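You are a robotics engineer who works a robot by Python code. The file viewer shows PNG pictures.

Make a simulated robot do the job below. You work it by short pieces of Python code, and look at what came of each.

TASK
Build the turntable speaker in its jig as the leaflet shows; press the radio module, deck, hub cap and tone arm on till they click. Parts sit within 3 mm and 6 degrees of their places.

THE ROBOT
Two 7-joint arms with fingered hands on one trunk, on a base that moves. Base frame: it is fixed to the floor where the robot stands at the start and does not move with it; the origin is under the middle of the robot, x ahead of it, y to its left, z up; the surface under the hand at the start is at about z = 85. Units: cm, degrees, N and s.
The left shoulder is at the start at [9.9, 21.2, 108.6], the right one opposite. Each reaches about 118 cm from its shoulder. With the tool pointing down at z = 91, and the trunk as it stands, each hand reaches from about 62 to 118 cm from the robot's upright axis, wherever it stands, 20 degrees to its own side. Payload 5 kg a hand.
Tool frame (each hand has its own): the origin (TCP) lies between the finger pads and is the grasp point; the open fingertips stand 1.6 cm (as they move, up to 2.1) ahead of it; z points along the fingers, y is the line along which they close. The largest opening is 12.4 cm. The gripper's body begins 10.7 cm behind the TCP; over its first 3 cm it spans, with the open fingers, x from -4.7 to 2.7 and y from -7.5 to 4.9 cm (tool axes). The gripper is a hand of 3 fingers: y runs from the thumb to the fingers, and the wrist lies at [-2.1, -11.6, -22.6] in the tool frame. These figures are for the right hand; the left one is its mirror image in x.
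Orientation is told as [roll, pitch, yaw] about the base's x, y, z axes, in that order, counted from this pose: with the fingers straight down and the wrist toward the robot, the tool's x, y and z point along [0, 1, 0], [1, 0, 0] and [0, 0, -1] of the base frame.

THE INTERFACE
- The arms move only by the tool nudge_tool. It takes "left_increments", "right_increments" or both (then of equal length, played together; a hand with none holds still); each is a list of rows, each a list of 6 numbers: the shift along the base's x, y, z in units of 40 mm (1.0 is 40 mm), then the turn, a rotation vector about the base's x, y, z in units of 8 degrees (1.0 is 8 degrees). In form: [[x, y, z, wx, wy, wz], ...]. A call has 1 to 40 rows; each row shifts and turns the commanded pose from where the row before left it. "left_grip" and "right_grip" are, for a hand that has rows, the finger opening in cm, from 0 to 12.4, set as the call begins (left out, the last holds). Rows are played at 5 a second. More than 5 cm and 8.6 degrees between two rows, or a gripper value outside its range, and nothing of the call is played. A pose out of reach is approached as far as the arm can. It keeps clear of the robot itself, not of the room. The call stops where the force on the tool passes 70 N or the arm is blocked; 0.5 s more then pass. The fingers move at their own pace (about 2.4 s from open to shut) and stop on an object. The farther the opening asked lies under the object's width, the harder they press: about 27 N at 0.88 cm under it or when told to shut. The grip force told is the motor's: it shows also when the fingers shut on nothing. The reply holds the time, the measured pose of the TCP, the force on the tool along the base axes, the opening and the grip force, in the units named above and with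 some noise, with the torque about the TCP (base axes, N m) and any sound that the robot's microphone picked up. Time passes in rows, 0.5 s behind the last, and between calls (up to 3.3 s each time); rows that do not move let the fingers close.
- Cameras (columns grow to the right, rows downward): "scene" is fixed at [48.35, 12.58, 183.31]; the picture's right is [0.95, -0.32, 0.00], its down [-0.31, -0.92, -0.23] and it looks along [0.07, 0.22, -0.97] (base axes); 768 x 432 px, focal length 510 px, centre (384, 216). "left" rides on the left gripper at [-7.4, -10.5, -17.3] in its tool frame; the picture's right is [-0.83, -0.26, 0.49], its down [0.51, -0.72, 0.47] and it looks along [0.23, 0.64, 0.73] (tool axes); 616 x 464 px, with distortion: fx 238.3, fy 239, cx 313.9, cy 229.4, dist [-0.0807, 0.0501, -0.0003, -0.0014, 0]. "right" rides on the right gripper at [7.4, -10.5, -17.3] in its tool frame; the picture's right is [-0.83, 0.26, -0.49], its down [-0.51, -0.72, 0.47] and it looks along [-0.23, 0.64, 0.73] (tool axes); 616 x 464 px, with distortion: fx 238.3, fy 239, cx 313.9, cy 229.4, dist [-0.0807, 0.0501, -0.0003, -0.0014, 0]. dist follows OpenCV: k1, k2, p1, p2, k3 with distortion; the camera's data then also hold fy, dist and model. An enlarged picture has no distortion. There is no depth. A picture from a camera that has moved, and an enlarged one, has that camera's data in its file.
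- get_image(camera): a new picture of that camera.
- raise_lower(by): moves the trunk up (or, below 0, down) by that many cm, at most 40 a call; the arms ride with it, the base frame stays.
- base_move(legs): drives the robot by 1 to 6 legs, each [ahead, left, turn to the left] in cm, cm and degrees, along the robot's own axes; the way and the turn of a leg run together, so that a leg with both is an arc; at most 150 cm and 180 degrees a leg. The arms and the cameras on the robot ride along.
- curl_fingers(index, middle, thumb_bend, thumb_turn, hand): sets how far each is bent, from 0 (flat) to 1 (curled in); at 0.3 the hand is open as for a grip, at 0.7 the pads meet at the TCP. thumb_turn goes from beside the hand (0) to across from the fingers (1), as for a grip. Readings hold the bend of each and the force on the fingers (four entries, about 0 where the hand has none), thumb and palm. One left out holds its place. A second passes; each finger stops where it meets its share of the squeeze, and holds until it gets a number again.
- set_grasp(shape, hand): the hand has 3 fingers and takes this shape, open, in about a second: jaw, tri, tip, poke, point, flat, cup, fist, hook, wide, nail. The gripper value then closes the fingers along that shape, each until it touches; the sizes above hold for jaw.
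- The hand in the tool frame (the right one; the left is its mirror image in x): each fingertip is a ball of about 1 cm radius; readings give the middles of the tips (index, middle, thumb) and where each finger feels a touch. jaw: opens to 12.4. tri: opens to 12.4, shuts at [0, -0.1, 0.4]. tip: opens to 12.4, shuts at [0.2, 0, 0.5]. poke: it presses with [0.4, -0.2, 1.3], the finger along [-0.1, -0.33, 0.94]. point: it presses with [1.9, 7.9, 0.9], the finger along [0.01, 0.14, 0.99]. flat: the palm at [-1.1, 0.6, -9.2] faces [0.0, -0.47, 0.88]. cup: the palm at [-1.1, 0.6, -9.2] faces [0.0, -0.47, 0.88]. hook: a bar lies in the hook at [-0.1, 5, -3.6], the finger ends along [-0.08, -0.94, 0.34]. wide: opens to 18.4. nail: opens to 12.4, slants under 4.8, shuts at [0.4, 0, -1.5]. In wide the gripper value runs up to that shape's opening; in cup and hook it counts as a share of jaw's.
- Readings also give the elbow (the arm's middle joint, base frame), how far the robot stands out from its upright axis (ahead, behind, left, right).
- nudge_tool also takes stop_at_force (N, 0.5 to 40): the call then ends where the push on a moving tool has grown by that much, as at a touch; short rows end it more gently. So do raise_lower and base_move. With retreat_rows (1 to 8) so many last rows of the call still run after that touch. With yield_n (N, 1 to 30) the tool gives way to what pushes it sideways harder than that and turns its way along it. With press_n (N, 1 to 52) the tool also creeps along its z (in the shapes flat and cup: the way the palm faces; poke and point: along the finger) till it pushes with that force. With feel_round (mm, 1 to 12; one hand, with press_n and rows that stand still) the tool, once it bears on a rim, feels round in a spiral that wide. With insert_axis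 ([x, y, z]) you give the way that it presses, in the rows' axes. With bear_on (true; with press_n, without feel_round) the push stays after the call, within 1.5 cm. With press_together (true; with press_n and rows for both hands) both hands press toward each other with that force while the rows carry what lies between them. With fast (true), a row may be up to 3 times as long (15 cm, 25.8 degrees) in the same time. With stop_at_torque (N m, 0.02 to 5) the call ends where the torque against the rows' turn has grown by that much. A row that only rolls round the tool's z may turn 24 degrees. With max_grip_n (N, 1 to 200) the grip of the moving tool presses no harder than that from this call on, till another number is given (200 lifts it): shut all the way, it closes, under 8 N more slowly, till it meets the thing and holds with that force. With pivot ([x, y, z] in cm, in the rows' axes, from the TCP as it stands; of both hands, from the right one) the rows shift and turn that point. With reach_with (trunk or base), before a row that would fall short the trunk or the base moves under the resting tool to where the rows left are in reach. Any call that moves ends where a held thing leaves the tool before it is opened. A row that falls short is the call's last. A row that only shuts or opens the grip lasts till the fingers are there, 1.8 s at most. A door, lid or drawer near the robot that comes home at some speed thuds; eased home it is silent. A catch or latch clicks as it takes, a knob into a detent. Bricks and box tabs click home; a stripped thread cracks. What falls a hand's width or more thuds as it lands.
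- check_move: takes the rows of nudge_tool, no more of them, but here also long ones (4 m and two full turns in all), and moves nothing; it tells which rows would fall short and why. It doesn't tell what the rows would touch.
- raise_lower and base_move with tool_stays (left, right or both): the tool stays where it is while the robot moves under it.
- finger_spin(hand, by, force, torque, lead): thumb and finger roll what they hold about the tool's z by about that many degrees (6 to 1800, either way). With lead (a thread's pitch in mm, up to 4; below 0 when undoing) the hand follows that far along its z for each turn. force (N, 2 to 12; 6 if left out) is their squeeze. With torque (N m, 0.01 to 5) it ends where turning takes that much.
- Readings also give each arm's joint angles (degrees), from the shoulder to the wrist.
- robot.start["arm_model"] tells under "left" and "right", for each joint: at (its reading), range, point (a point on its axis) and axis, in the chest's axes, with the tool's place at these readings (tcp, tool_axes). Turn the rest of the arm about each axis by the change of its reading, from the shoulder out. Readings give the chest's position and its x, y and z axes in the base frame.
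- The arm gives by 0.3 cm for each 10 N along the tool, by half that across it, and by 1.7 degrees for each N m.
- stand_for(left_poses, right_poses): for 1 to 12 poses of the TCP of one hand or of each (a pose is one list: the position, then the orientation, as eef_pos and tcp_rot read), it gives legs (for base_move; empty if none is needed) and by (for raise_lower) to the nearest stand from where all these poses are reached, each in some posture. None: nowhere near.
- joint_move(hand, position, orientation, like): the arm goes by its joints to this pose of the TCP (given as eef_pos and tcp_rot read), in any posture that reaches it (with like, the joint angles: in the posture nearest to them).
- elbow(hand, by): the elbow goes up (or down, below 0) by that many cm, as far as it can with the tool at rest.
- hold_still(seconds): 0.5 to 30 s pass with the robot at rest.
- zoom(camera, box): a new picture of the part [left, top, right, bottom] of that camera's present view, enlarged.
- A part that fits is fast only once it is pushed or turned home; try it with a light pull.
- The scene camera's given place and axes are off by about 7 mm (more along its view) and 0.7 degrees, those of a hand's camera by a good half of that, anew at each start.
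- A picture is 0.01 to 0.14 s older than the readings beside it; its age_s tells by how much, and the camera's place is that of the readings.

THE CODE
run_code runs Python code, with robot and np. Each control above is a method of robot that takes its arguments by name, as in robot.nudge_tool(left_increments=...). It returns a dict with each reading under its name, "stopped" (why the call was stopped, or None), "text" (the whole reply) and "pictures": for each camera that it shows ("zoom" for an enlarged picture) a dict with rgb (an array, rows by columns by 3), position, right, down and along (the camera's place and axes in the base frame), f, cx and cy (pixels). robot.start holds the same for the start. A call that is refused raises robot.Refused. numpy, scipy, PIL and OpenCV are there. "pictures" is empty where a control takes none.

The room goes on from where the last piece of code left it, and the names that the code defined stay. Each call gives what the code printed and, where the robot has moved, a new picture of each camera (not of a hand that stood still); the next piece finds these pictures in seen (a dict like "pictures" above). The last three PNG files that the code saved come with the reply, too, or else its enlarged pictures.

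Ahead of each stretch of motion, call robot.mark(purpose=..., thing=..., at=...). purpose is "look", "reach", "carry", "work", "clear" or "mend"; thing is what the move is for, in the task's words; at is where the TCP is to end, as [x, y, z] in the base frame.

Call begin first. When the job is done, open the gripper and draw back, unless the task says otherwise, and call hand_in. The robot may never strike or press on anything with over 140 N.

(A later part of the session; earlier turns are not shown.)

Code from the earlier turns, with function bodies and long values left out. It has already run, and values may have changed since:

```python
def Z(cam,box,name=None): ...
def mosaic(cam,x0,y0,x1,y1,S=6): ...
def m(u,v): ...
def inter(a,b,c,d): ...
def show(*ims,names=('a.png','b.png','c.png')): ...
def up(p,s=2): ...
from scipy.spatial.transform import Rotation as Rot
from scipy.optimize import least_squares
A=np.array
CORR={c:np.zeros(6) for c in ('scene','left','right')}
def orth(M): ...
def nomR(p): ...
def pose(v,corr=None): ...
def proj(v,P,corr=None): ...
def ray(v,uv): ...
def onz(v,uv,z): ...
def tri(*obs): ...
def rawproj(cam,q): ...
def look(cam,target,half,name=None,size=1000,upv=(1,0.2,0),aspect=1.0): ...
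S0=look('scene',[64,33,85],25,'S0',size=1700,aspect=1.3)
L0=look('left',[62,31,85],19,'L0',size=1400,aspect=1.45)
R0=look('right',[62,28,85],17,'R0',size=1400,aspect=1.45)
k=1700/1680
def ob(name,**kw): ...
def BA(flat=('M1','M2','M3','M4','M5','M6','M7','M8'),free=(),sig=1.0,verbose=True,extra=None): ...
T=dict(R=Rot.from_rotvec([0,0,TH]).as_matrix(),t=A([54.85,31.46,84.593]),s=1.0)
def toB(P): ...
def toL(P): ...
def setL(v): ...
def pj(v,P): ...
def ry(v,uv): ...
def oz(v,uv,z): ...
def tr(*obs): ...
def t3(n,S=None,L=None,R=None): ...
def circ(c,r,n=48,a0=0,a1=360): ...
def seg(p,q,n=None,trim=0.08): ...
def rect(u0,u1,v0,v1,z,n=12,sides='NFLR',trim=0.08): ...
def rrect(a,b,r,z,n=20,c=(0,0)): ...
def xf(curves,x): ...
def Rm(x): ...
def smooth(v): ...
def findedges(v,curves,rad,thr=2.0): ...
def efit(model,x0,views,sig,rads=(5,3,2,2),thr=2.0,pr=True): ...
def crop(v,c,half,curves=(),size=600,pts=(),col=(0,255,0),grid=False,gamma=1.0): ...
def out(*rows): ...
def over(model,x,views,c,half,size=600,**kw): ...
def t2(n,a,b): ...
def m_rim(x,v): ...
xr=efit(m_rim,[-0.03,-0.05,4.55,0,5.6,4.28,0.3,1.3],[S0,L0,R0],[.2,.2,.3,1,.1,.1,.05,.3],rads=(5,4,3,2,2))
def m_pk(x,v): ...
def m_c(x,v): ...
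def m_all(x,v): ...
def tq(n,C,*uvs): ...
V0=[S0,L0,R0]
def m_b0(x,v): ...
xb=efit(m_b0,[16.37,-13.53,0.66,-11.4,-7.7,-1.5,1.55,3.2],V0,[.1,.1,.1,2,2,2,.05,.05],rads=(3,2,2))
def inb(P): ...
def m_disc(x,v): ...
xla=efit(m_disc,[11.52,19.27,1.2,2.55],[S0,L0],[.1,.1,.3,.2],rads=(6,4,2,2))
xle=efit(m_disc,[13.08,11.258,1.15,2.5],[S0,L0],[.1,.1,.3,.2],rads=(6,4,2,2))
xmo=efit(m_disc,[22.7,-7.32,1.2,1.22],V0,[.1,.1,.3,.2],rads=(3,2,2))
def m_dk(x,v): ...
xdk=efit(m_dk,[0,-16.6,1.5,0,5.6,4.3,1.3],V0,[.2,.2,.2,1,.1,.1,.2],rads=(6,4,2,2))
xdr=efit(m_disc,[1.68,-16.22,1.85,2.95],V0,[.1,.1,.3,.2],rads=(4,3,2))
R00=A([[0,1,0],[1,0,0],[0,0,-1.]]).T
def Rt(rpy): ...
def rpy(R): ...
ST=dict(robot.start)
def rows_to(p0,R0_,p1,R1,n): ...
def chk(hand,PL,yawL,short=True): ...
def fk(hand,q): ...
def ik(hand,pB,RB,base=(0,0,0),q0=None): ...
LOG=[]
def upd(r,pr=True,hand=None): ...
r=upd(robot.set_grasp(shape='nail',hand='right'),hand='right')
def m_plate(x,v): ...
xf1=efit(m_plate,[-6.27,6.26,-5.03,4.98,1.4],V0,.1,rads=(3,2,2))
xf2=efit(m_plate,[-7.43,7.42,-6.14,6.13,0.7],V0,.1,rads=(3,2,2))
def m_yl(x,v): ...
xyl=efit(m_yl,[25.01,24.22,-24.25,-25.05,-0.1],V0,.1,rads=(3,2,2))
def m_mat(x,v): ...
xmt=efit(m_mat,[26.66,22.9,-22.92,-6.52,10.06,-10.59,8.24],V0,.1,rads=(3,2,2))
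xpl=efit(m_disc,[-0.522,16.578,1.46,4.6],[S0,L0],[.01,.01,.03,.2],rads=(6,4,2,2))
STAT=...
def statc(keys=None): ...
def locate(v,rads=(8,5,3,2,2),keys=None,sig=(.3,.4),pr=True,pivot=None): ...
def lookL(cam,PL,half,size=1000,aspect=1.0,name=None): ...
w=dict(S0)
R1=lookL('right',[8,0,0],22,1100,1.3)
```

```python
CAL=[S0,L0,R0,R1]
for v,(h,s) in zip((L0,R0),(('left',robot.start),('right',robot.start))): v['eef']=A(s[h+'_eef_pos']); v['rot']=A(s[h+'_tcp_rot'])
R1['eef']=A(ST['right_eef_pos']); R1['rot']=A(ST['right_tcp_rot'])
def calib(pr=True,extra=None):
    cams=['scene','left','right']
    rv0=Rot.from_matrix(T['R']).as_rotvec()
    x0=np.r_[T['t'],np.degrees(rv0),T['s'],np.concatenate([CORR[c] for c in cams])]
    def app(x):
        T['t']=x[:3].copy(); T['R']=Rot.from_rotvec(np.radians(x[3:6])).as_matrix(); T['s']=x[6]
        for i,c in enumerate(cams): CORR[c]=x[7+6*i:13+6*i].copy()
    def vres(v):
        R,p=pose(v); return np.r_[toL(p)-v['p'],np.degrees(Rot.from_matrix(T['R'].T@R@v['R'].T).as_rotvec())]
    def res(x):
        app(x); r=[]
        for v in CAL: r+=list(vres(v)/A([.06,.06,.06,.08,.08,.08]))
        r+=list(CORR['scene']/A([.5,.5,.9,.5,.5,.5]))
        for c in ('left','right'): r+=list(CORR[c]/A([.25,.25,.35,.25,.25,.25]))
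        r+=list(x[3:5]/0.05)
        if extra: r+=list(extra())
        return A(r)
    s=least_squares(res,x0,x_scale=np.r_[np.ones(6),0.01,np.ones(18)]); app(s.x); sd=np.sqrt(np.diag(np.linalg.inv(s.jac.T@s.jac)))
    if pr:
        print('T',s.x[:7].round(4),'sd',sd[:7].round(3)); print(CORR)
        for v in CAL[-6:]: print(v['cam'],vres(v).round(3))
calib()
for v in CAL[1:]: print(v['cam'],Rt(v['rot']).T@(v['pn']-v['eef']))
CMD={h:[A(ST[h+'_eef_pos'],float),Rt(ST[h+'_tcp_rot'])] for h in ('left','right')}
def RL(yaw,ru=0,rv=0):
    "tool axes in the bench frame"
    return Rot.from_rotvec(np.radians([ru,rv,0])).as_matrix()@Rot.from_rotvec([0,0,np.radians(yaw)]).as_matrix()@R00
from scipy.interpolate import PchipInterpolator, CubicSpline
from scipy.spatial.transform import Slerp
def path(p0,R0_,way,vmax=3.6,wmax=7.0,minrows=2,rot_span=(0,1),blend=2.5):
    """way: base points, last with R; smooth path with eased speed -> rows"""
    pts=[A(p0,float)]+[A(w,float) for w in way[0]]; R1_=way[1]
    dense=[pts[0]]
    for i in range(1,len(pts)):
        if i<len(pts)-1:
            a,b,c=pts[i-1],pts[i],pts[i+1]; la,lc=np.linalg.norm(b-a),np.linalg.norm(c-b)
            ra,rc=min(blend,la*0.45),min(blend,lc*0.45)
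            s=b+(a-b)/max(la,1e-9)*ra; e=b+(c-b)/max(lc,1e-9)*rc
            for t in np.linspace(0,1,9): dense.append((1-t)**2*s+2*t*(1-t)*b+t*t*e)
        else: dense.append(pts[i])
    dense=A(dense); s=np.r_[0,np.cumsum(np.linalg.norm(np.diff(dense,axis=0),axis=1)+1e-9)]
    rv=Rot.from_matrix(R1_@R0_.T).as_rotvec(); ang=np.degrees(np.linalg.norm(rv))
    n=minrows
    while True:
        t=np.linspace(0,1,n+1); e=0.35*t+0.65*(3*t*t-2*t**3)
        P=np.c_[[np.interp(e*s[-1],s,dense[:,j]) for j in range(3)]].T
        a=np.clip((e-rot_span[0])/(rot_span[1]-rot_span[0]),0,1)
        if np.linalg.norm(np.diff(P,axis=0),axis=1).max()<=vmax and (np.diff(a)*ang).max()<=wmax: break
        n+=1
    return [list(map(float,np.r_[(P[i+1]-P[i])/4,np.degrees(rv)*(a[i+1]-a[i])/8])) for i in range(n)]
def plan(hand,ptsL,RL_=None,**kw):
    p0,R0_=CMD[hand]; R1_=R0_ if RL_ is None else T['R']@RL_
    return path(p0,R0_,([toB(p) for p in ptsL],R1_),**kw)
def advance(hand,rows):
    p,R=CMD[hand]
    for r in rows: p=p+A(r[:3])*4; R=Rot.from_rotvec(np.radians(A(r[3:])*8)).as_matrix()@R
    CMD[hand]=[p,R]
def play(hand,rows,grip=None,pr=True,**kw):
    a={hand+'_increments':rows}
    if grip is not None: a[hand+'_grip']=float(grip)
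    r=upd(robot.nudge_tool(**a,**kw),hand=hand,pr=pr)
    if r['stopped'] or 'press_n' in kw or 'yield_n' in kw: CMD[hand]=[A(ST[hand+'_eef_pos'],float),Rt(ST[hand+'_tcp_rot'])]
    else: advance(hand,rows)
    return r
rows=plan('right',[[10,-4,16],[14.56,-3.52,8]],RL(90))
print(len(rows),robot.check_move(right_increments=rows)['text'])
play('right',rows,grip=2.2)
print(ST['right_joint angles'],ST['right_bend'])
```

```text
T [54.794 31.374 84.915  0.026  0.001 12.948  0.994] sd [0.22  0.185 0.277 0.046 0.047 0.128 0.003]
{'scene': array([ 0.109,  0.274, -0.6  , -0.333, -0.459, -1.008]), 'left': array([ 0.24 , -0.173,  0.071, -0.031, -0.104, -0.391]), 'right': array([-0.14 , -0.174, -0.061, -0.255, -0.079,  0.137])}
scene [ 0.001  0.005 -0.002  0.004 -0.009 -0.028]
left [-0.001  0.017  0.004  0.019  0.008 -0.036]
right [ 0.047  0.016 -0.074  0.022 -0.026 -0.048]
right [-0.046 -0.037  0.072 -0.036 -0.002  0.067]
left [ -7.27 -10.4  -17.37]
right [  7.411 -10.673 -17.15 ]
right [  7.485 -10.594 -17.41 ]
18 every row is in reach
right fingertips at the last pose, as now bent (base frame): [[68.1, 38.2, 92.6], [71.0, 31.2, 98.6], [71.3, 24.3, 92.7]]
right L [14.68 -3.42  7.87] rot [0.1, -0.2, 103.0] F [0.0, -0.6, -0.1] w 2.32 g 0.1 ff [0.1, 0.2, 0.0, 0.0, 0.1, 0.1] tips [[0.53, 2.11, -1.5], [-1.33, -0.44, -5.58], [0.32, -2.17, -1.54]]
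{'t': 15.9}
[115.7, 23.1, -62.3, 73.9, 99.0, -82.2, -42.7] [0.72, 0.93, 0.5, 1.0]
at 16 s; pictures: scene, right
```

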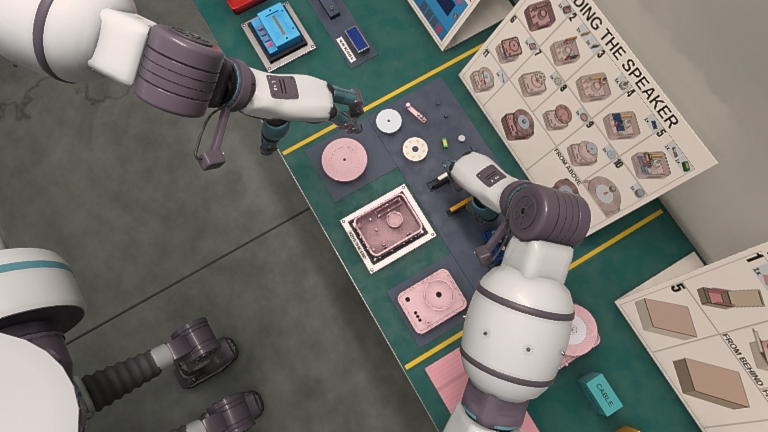

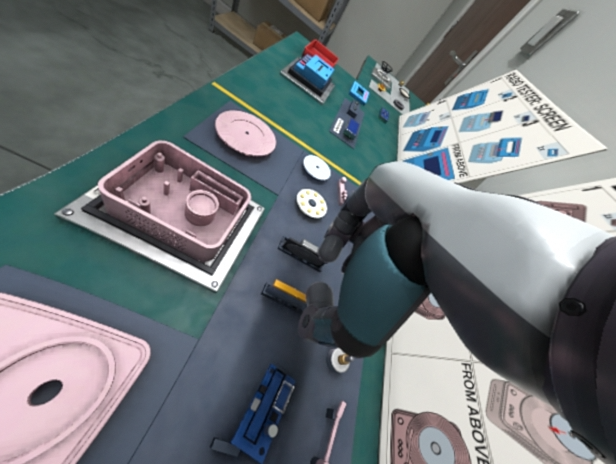

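```python
rs=[robot.get_image(camera='right') for _ in range(6)]
print(rs[0].keys())
for r in rs: print(r.get('t'),r.get('right_eef_pos'),r['pictures']['right']['position'],r['pictures']['right']['along'])
R2=lookL('right',[6,-1,0],16,1100,1.3); R2['eef']=A(ST['right_eef_pos']); R2['rot']=A(ST['right_tcp_rot'])
locate(R2,rads=(20,12,6,3,2,2))
L1=lookL('left',[8,0,2],20,1100,1.3); L1['eef']=A(ST['left_eef_pos']); L1['rot']=A(ST['left_tcp_rot'])
locate(L1,rads=(10,6,3,2,2))
CAL+=[R2,L1]; calib()
```

```text
dict_keys(['stopped', 'text', 'taken', 'pictures'])
None None [ 64.79  19.49 110.25] [ 0.082  0.678 -0.73 ]
None None [ 64.79  19.49 110.25] [ 0.082  0.678 -0.73 ]
None None [ 64.79  19.49 110.25] [ 0.082  0.678 -0.73 ]
None None [ 64.79  19.49 110.25] [ 0.082  0.678 -0.73 ]
None None [ 64.79  19.49 110.25] [ 0.082  0.678 -0.73 ]
None None [ 64.79  19.49 110.25] [ 0.082  0.678 -0.73 ]
right locate [ 0.082 -0.301 -0.074 -0.03   0.004  0.097] n 713 med 0.19 in 0.89 sd [0.012 0.007 0.007 0.017 0.023 0.01 ]
left locate [0.062 0.099 0.078 0.052 0.018 0.155] n 980 med 0.15 in 0.92 sd [0.015 0.013 0.012 0.014 0.021 0.01 ]
T [54.603 31.438 85.041  0.033  0.002 12.972  0.992] sd [0.055 0.055 0.219 0.038 0.038 0.116 0.002]
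{'scene': array([-0.074,  0.261, -0.515, -0.328, -0.468, -1.031]), 'left': array([ 0.16 , -0.07 , -0.05 , -0.099, -0.162, -0.439]), 'right': array([-0.251, -0.12 , -0.193, -0.233, -0.113,  0.098])}
scene [ 0.003  0.003 -0.001  0.004 -0.009 -0.028]
left [0.032 0.063 0.042 0.044 0.017 0.037]
right [ 0.058  0.001 -0.081  0.023 -0.02  -0.017]
right [-0.067 -0.026  0.063 -0.036  0.006  0.098]
right [ 0.003  0.013  0.018  0.015  0.001 -0.067]
left [-0.029 -0.053 -0.04  -0.028 -0.01  -0.082]
at 16 s; pictures: 237_zoom.png, 238_zoom.png, 239_zoom.png
```

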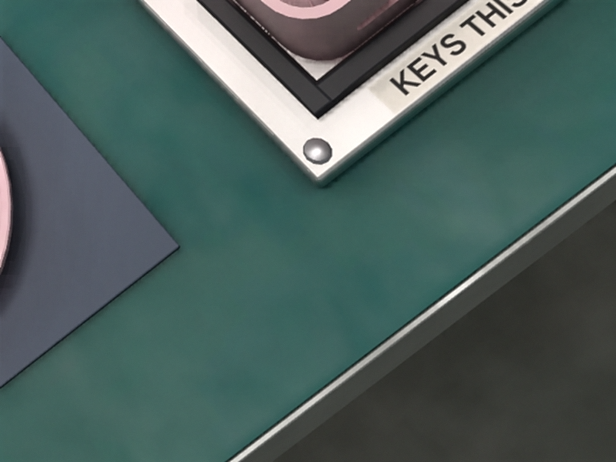

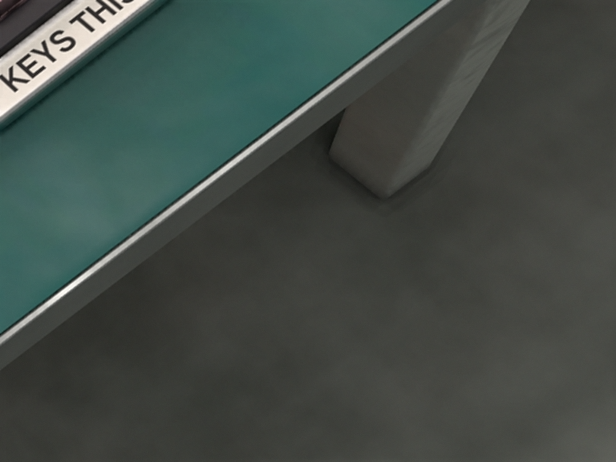

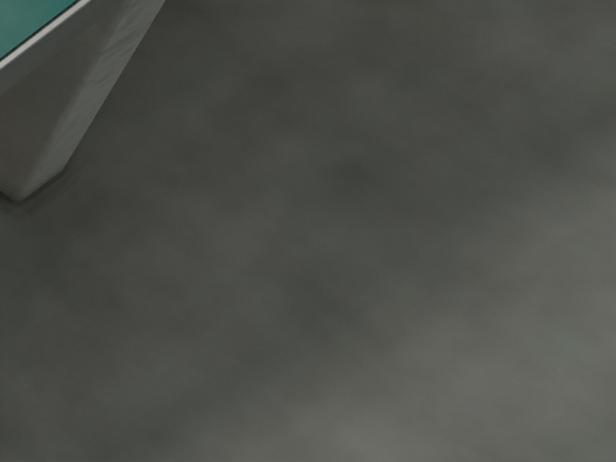

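```python
def relook(v,PL,half,size=800,aspect=1.0):
    "a new close view from a camera that has not moved since v was located"
    w=look(v['cam'],toB(PL),half,None,size,aspect=aspect); w['R']=v['R']@v['Rv'].T@w['Rv']; w['p']=v['p'].copy(); w['t']=ST['t']; return w
def toolpose(v):
    "TCP pose in the bench frame from a located view of that hand's own camera"
    h=v['cam']; sx=1 if h=='right' else -1
    Rn_t=orth(A([[-0.83,0.26*sx,-0.49*sx],[-0.51*sx,-0.72,0.47],[-0.23*sx,0.64,0.73]]).T) if h not in MNT else MNT[h][0]
    pn_t=A([7.4*sx,-10.5,-17.3]) if h not in MNT else MNT[h][1]
    c=CORR[h]; Rc=Rn_t@Rot.from_rotvec(np.radians(c[3:])).as_matrix(); pc=pn_t+Rn_t@c[:3]
    R=v['R']@v['Rv'].T@Rc.T; return v['p']-R@pc/T['s'],R
MNT={}
for h in ('left','right'):
    vs=[v for v in CAL if v['cam']==h]
    MNT[h]=(orth(np.mean([Rt(v['rot']).T@v['Rn'] for v in vs],0)),A([7.4*(1 if h=='right' else -1),-10.5,-17.3]))
    print([ (Rt(v['rot']).T@(v['pn']-v['eef'])).round(2) for v in vs])
tp,tR=toolpose(R2); print(tp,rpy(tR),toL(CMD['right'][0]),toL(ST['right_eef_pos']))
tips=[tp+tR@A(t) for t in ST['right_fingertips']]
a=relook(R2,tp+[0,0,1.5],4.2,900); b=relook(L1,tp+[0,0,1.5],5,900)
def ballc(v,c,r):
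    d=c-v['p']; d/=np.linalg.norm(d); e1=np.cross(d,[0,0,1]); e1/=np.linalg.norm(e1); e2=np.cross(d,e1); t=np.linspace(0,2*np.pi,40)[:,None]
    return c+r*(np.cos(t)*e1+np.sin(t)*e2)
out([crop(v,tp+[0,0,1.5],hf,[ballc(v,t,1) for t in tips],900,pts=tips+[tp],gamma=0.6) for v,hf in ((a,4.2),(b,5))])
FA,FB=a,b
```

```text
[array([ -7.27, -10.4 , -17.37]), array([ -7.56, -10.33, -17.35])]
[array([  7.41, -10.67, -17.15]), array([  7.49, -10.59, -17.41]), array([  7.55, -10.36, -17.53])]
[14.748 -3.432  7.973] [ 0.099 -0.113 89.923] [14.762 -3.638  7.89 ] [14.878 -3.534  7.765]
at 16 s; pictures: v12.png
```

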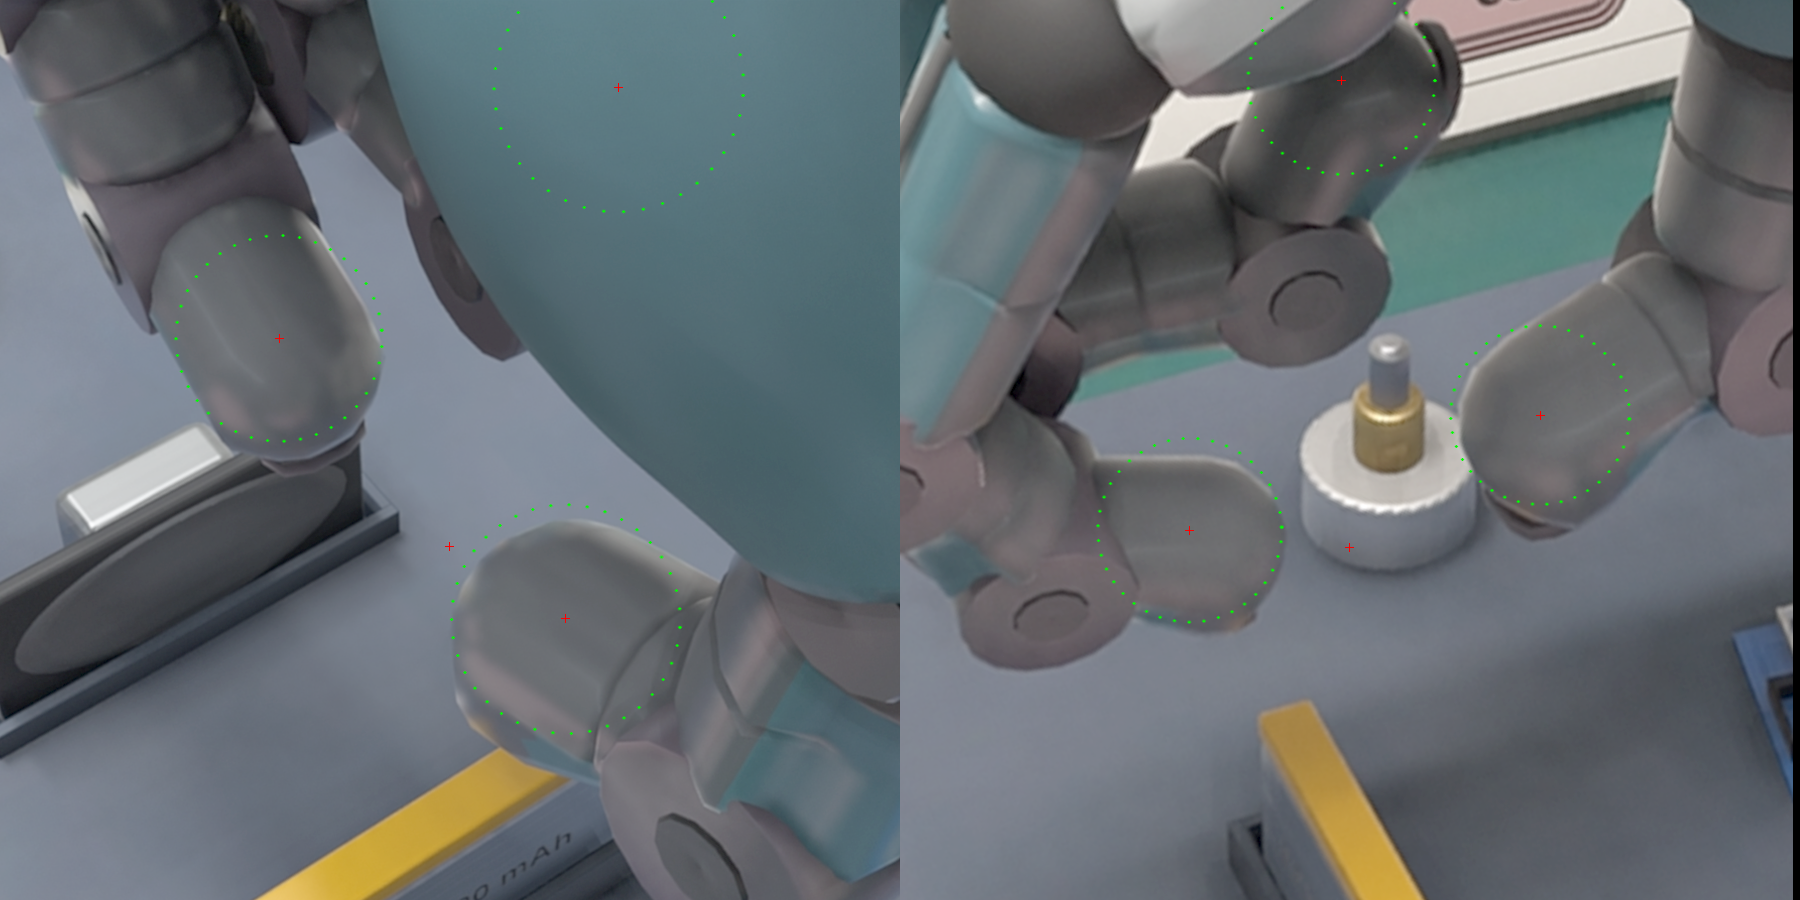

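```python
def m_bat(x,v): return xf(rect(-x[6],x[6],-x[7],x[7],0,14),x[:6])
xbat=efit(m_bat,[14.56,-3.52,3.07,0,0,0,2.52,0.34],V0+[R1],[.1,.1,.1,1,.01,1,.05,.05],rads=(3,2,2))
upd(robot.set_grasp(shape='tip',hand='right'),hand='right')
rows=plan('right',[[14.56-0.0,-3.52,5.6]],RL(90),minrows=8)
play('right',rows,grip=2.0)
def snap(hand,PL=(6,-1,0),half=16,size=900,rads=(12,7,4,2,2),keys=None,add=True):
    v=lookL(hand,PL,half,size,1.3); v['eef']=A(ST[hand+'_eef_pos']); v['rot']=A(ST[hand+'_tcp_rot']); v['cmd']=[c.copy() for c in CMD[hand]]
    v['tips']=A(ST[hand+'_fingertips'])
    locate(v,rads=rads,keys=keys,sig=(.15,.2))
    v['tp'],v['tR']=toolpose(v)
    print('  tool',v['tp'].round(3),rpy(v['tR']).round(2),'vis-cmd',(v['tp']-toL(CMD[hand][0])).round(3),'vis-read',(v['tp']-toL(v['eef'])).round(3))
    if add: CAL.append(v)
    return v
R3=snap('right')
tp,tR=R3['tp'],R3['tR']
tips=[tp+tR@A(t) for t in ST['right_fingertips']]; print(tips)
a=relook(R3,tp,4.2,900); b=relook(L1,tp,5,900)
out([crop(v,tp,hf,[ballc(v,t,1) for t in tips]+m_bat(xbat,0),900,pts=tips+[tp],gamma=0.6) for v,hf in ((a,4.2),(b,5))])
FA2,FB2=a,b
```

```text
[14.567 -3.522  3.088  0.061 -0.    -0.203  2.506  0.349] | n [56, 56, 56, 56] of [56, 56, 56, 56] med 0.08 sd [0.006 0.003 0.008 0.141 0.014 0.273 0.007 0.003]
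right L [14.83 -3.52  7.81] rot [0.0, -0.1, 102.7] F [0.8, -0.6, 0.4] w 11.16 g 0.1 ff [0.1, 0.0, 0.0, 0.0, 0.0, 0.1] tips [[0.03, 6.91, 0.35], [-1.33, -0.44, -5.58], [0.11, -7.18, 0.28]]
{'t': 16.8}
right L [14.54 -3.32  5.67] rot [0.0, -0.1, 102.7] F [0.4, 0.0, 0.5] w 2.24 g 0.0 ff [0.0, 0.1, 0.0, 0.1, 0.0, 0.1] tips [[0.21, 1.63, 0.57], [-1.23, -0.42, -5.72], [0.02, -2.28, 0.3]]
{'t': 18.9}
right locate [-0.126 -0.014  0.033  0.052  0.032  0.069] n 739 med 0.19 in 0.92 sd [0.014 0.007 0.009 0.019 0.028 0.014]
  tool [14.426 -3.29   5.754] [ 0.03 -0.06 89.86] vis-cmd [-0.134  0.23   0.154] vis-read [-0.118  0.034  0.087]
[array([14.22 , -1.659,  5.186]), array([15.658, -3.719, 11.473]), array([14.4  , -5.57 ,  5.452])]
at 19 s; pictures: scene, right, v13.png
```

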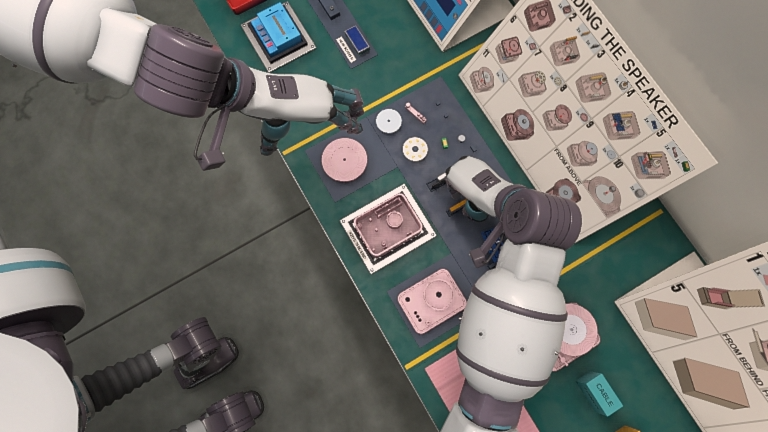

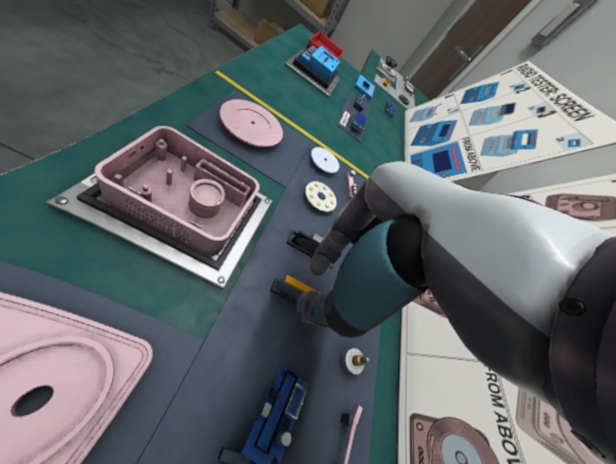

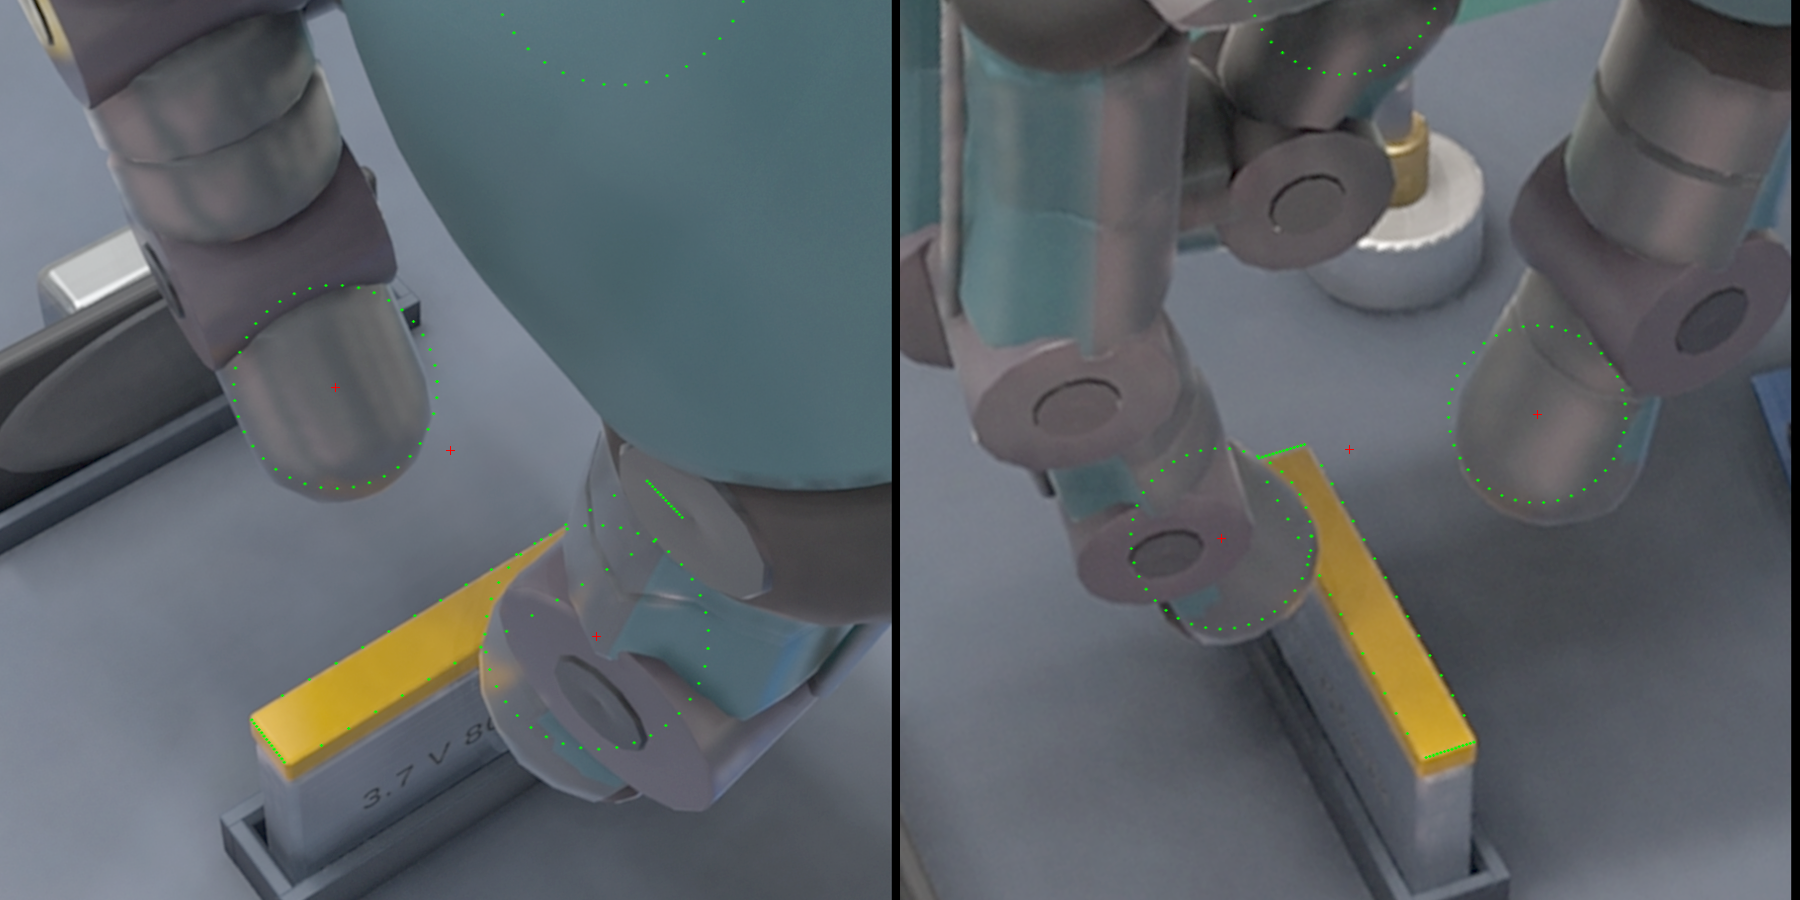

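```python
def rel(hand,dpts,dR=None,**kw):
    "rows for waypoints given as bench-frame offsets from the commanded pose; dR: rotvec (deg) in the bench frame"
    p0,R0_=CMD[hand]; R1_=R0_ if dR is None else Rot.from_rotvec(T['R']@np.radians(dR)).as_matrix()@R0_
    return path(p0,R0_,([p0+T['s']*T['R']@A(d,float) for d in dpts],R1_),**kw)
ZR=[[0.]*6]
play('right',rel('right',[[0.27,-0.03,-2.6]],minrows=5),grip=1.5)
play('right',ZR,grip=0,max_grip_n=6)
def tiptell(hand): 
    print({k_:ST[k_] for k_ in ST if k_.startswith(hand) and 'touch' in k_})
print(LOG[-1]['text'])
R4=snap('right')
tp,tR=R4['tp'],R4['tR']
tips=[tp+tR@A(t) for t in ST['right_fingertips']]; print(tips)
a=relook(R4,tp,4.2,800); b=relook(L1,tp,4.2,800)
out([crop(v,tp,4.2,[ballc(v,t,1) for t in tips]+m_bat(xbat,0),800,pts=tips,gamma=0.7) for v in (a,b)])
```

```text
right L [14.94 -3.43  2.99] rot [0.0, 0.0, 102.7] F [-0.3, 0.0, 0.0] w 1.79 g 0.0 ff [0.1, 0.1, 0.0, 0.0, 0.1, 0.0] tips [[0.14, 1.65, 0.43], [-1.29, -0.4, -5.56], [0.03, -1.85, 0.33]]
{'t': 20.4}
right L [14.92 -3.48  2.96] rot [0.0, 0.0, 102.7] F [0.3, 0.1, 0.1] w 0.78 g 6.2 ff [3.9, 0.0, 0.0, 0.1, 4.1, 0.1] tips [[0.35, 1.07, 0.41], [-1.3, -0.45, -6.31], [0.03, -1.2, 0.3]]
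{'t': 21.9}
t: 21.9
left_eef_pos: [46.22, 44.86, 108.68]
left_tcp_rot: [0.0, -0.2, -0.1]
left_wrist_force: [-0.1, 0.1, 0.1]
left_mean force: [0.03, -0.09, 0.0]
left_ft_torque: [-0.01, -0.02, 0.01]
left_width: 12.33
left_grasp_force: 0.1
left_shape: jaw
left_bend: [0.3, 0.3, 0.3, 0.97]
left_finger forces: [0.1, 0.1, 0.1, 0.0, 0.0, 0.1]
left_fingertips: [[-0.87, 7.06, 0.45], [1.62, 7.1, 0.49], [0.0, -7.27, 0.17]]
left_joint angles: [10.7, 125.1, 45.9, 125.0, 95.4, -57.9, 52.2]
left_elbow: [0.12, 74.75, 134.19]
right_eef_pos: [69.8, 31.4, 87.97]
right_tcp_rot: [0.0, 0.0, 102.7]
right_wrist_force: [0.3, 0.1, 0.1]
right_mean force: [0.04, -0.14, 0.12]
right_ft_torque: [0.01, -0.03, 0.02]
right_width: 0.78
right_grasp_force: 6.2
right_shape: tip
right_bend: [0.69, 0.96, 0.68, 1.0]
right_finger forces: [3.9, 0.0, 0.0, 0.1, 4.1, 0.1]
right_fingertips: [[0.35, 1.07, 0.41], [-1.3, -0.45, -6.31], [0.03, -1.2, 0.3]]
right_touch: [[0.31, 0.37, 0.4], -, [0.02, -0.28, 0.44]]
right_joint angles: [112.1, 23.3, -62.7, 74.6, 96.9, -79.9, -44.0]
right_elbow: [48.68, -13.35, 98.91]
right joints allow a turn about the tool's z of: [220.0, -120.0]
trunk travel left (down, up): [-27.4, 29.0]
robot x, y, heading: [-12.45, 11.65, 12.3]
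stands out: [92.5, 29.7, 68.1, 46.8]
chest position: [-3.98, 13.52, 109.66]
chest axes: [[0.7888, 0.1673, -0.5914], [-0.2075, 0.9782, 0.0], [0.5785, 0.1227, 0.8064]]
right locate [-0.065 -0.039 -0.003 -0.017  0.104  0.006] n 710 med 0.17 in 0.9 sd [0.012 0.006 0.009 0.019 0.027 0.016]
  tool [14.694 -3.267  3.063] [ 0.05 -0.05 89.85] vis-cmd [-0.136  0.283  0.063] vis-read [-0.23   0.208  0.107]
[array([14.346, -2.196,  2.654]), array([15.998, -3.726,  9.371]), array([14.66 , -4.467,  2.762])]
at 22 s; pictures: scene, right, v14.png
```

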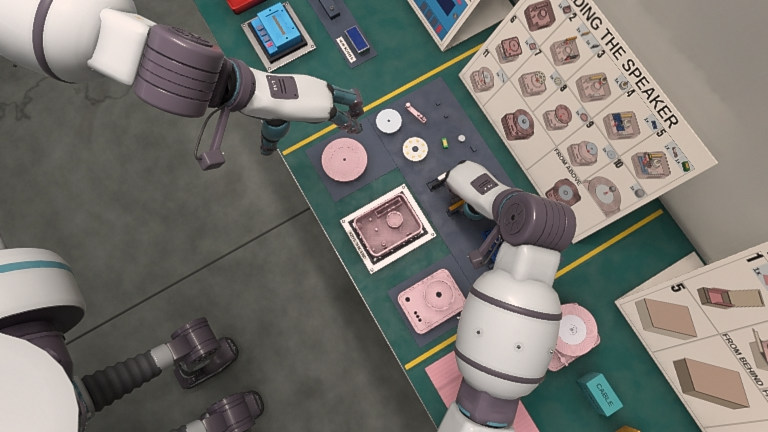

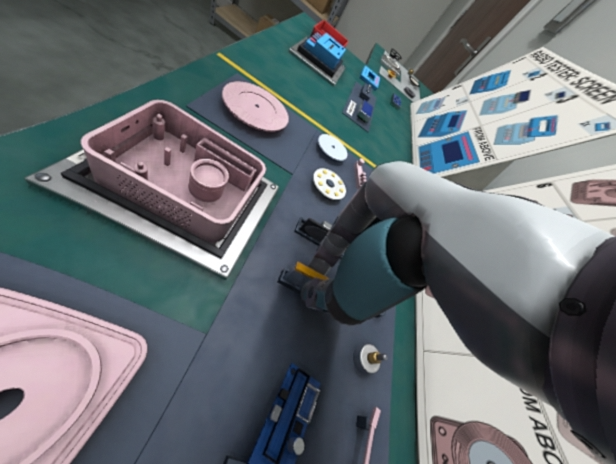

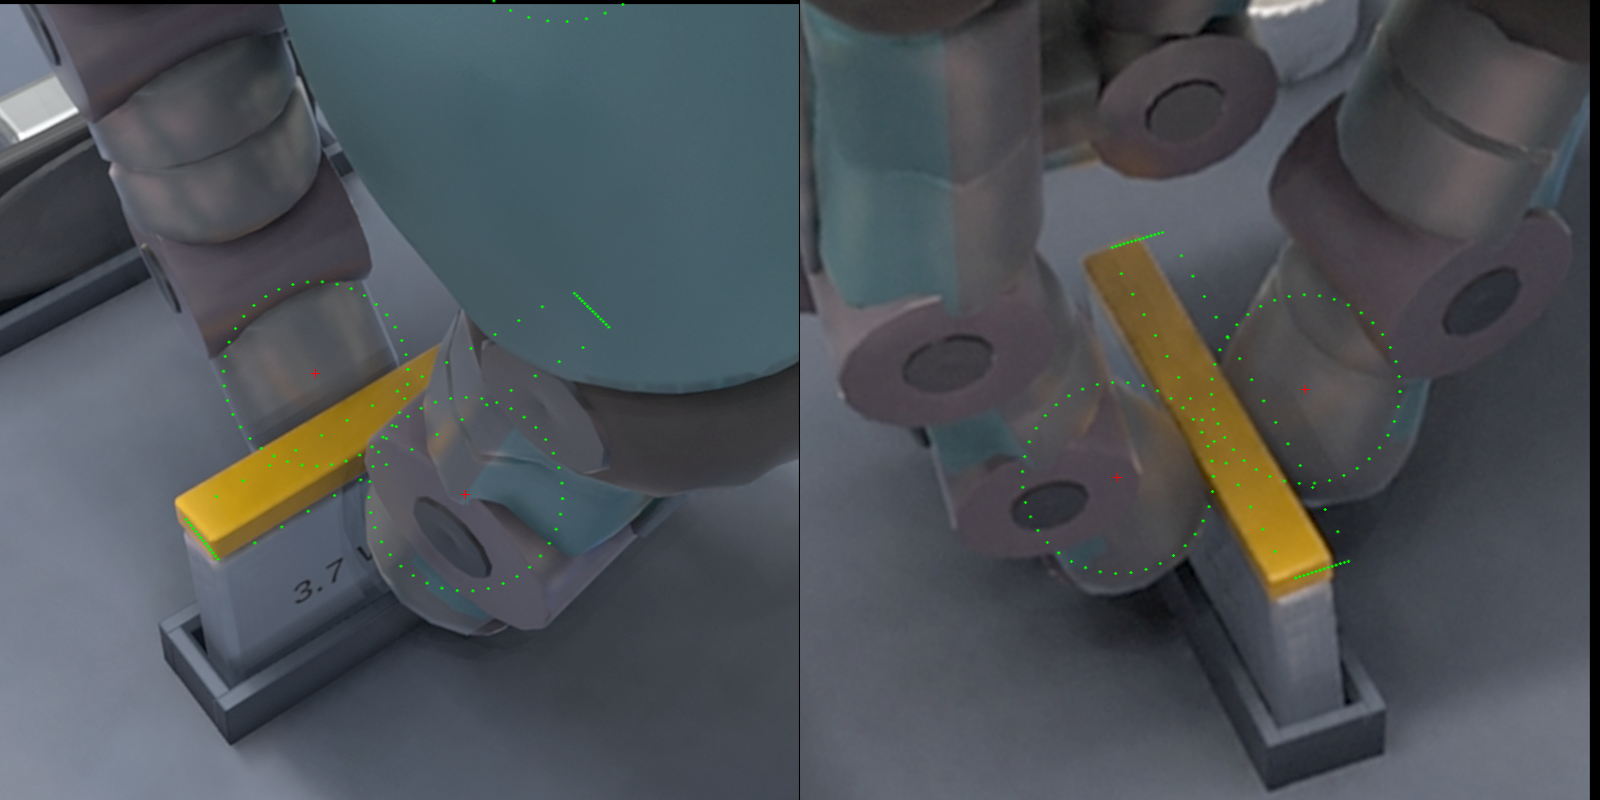

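```python
OCC=[]
def setocc(v):
    OCC.clear(); tp,tR=v['tp'],v['tR']; sx=1 if v['cam']=='right' else -1
    for tip,d in ((v['tips'][0],A([0.1*sx,0.45,-0.9])),(v['tips'][2],A([0,-0.4,-0.9]))):
        for t,r in ((-0.1,1.05),(0.8,1.1),(1.8,1.35),(2.8,1.35),(4,1.35),(5.5,1.5)): OCC.append((tp+tR@(tip+t*d),r))
    for c,r in (([0,-4.3,-6.5],1.9),([0,-4.5,-8.5],2.2),([-0.3*sx,-4.3,-10.5],2.6),([-1.4*sx,2.5,-5],1.6)): OCC.append((tp+tR@A(c),r))
def occl(v,P):
    d=P-v['p']; L_=np.linalg.norm(d,axis=1); d=d/L_[:,None]; o=np.zeros(len(P),bool)
    for c,r in OCC:
        w=c-v['p']; t=d@w; o|=((w@w-t*t)<r*r)&(t<L_+0.2)
    return o
_fe=findedges
def findedges(v,curves,rad,thr=2.0):
    e=_fe(v,curves,rad,thr)
    return e[0],e[1],e[2]&~occl(v,np.vstack(curves))
def boxe(lo,hi,x,v,n=12,skip=()):
    "visible edges of a box (part frame) at pose x; visibility taken at the pose held in VIS"
    R=Rm(VIS[0]); cam=(v['p']-A(VIS[0][:3]))@R; b=[lo,hi]; o=[]
    vis=lambda a,s:(cam[a]>hi[a]) if s else (cam[a]<lo[a])
    for a in range(3):
        j,l=[q for q in range(3) if q!=a]
        for sj in (0,1):
            for sl in (0,1):
                if (vis(j,sj) or vis(l,sl)) and not any((j,sj)==s or (l,sl)==s for s in skip):
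                    p=np.zeros(3);p[j]=b[sj][j];p[l]=b[sl][l];q=p.copy();p[a]=lo[a];q[a]=hi[a]
                    o.append(seg(p,q,int(np.clip(4*(hi[a]-lo[a])+4,5,20)),0.12))
    return xf(o,x)
VIS=[None]
def m_batb(x,v): return boxe([-2.5,-0.335,-3.03],[2.5,0.335,0],x,v)
robot.mark(purpose='carry',thing='battery',at=[float(x) for x in toB([2.03,3.0,5.7]).round(1)])
d=A([1.896+0.13,3.069-0.05,7.7])-R4['tp']
rows=rel('right',[[0,0,2.5],[-1,0.5,5.6],[d[0],d[1],5.6],d],blend=1.5,vmax=2.5)
play('right',rows)
print(ST['right_touch'])
R5=snap('right',PL=(2,3,0),half=14,keys=[k_ for k_ in STAT])
setocc(R5); tp,tR=R5['tp'],R5['tR']
xg=np.r_[tp+[-0.13,0.03,0.03],0,0,0]; VIS[0]=xg
c=tp-[0,0,1.8]
a=relook(R5,c,4.2,800); b=relook(L1,c,4.2,800); s=lookL('scene',c,4.2,600)
out([crop(v,c,4.2,m_batb(xg,v),660,gamma=0.7) for v in (a,b,s)])
```

```text
right L [11.44 -1.5   8.51] rot [0.0, 0.0, 102.7] F [0.0, 0.3, -0.5] w 0.0 g 3.7 ff [0.0, 0.1, 0.0, 0.0, 0.0, 0.0] tips [[0.26, 0.97, 0.63], [-1.35, -0.33, -5.73], [-0.02, -0.89, 0.45]]
{'stopped': 'stopped in row 6 (right hand): the held thing left the tool; the commanded pose is now the measured one', 't': 23.6, 'stopped in row 6 (right hand)': 'the held thing left the tool; the commanded pose is now the measured one'}
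[[0.31, 0.37, 0.4], None, [0.02, -0.28, 0.44]]
right locate [-0.17  -0.01   0.171  0.292 -0.014  0.051] n 588 med 0.21 in 0.88 sd [0.017 0.01  0.013 0.026 0.035 0.017]
  tool [11.185 -1.532  8.819] [-0.07 -0.01 89.87] vis-cmd [-0.25  -0.033  0.309] vis-read [-0.25  -0.033  0.309]
at 24 s; pictures: scene, right, v15.png
```

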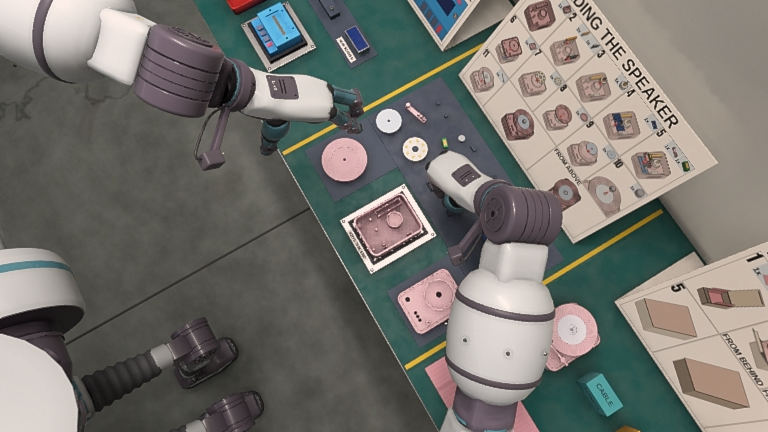

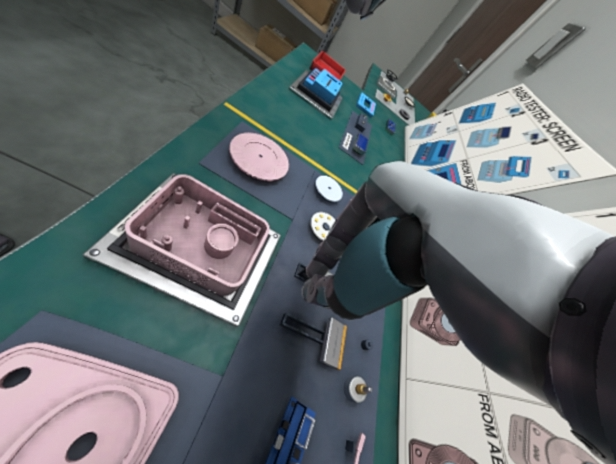

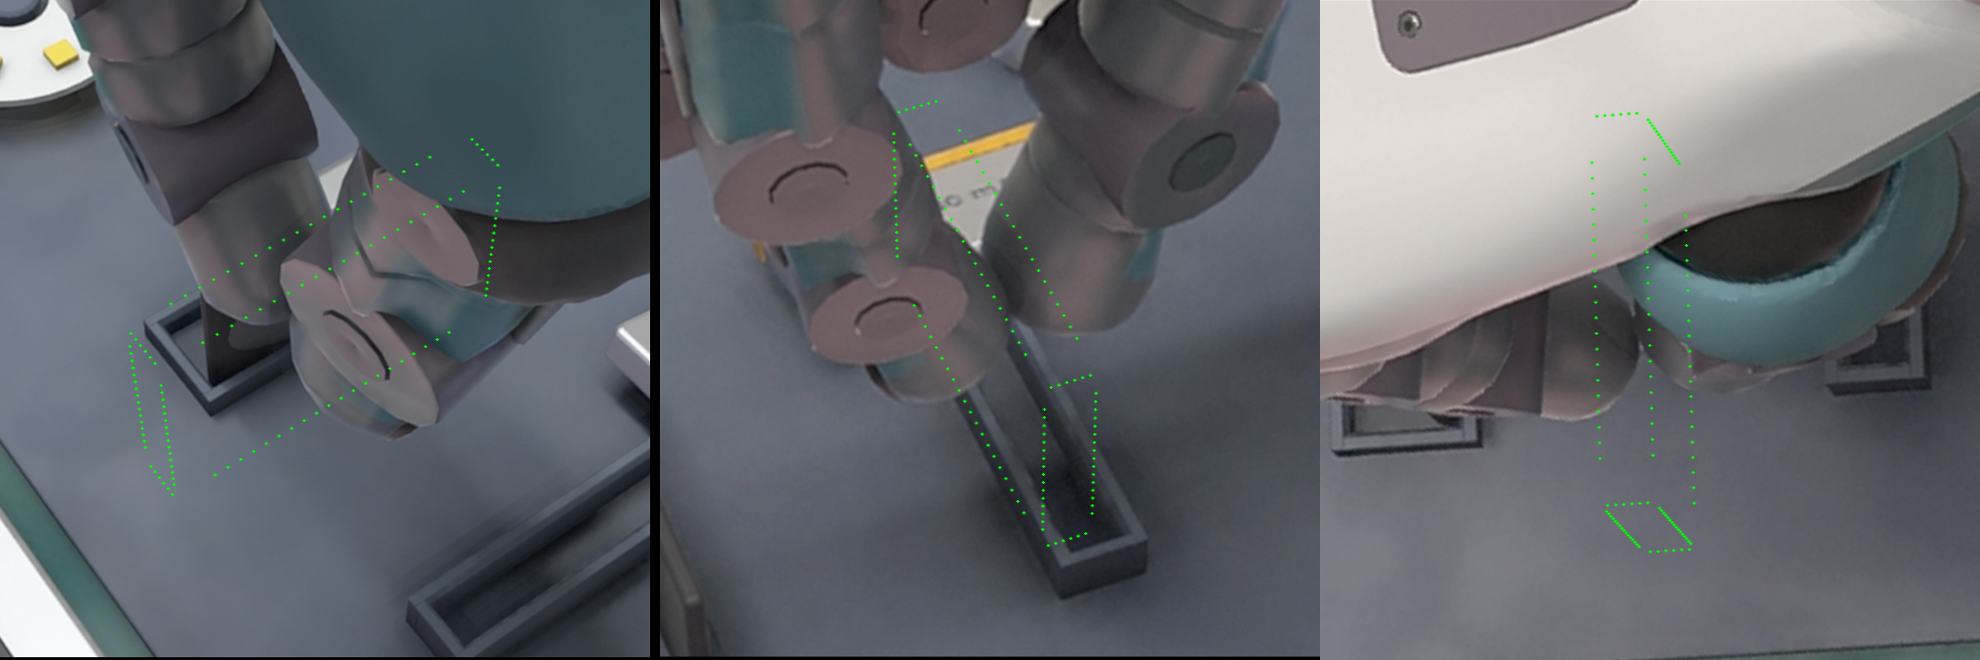

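```python
OCC.clear()
c=A([19,-3,0.5])
a=relook(R5,c,7,900); b=relook(L1,c,7,900); s=lookL('scene',c,7,600)
out([a,b])
print(LOG[-1]['text'][:400])
```

```text
t: 23.6
left_eef_pos: [46.3, 44.81, 108.59]
left_tcp_rot: [0.0, -0.1, -0.1]
left_wrist_force: [0.3, -0.3, -0.5]
left_ft_torque: [0.03, 0.02, 0.03]
left_width: 12.33
left_grasp_force: 0.0
left_shape: jaw
left_bend: [0.3, 0.3, 0.3, 0.97]
left_finger forces: [0.1, 0.1, 0.0, 0.0, 0.1, 0.0]
left_fingertips: [[-0.87, 7.06, 0.45], [1.62, 7.1, 0.49], [0.0, -7.27, 0.17]]
left_joint angles: [10.6, 125.1, 45
at 24 s; pictures: v16.png
```

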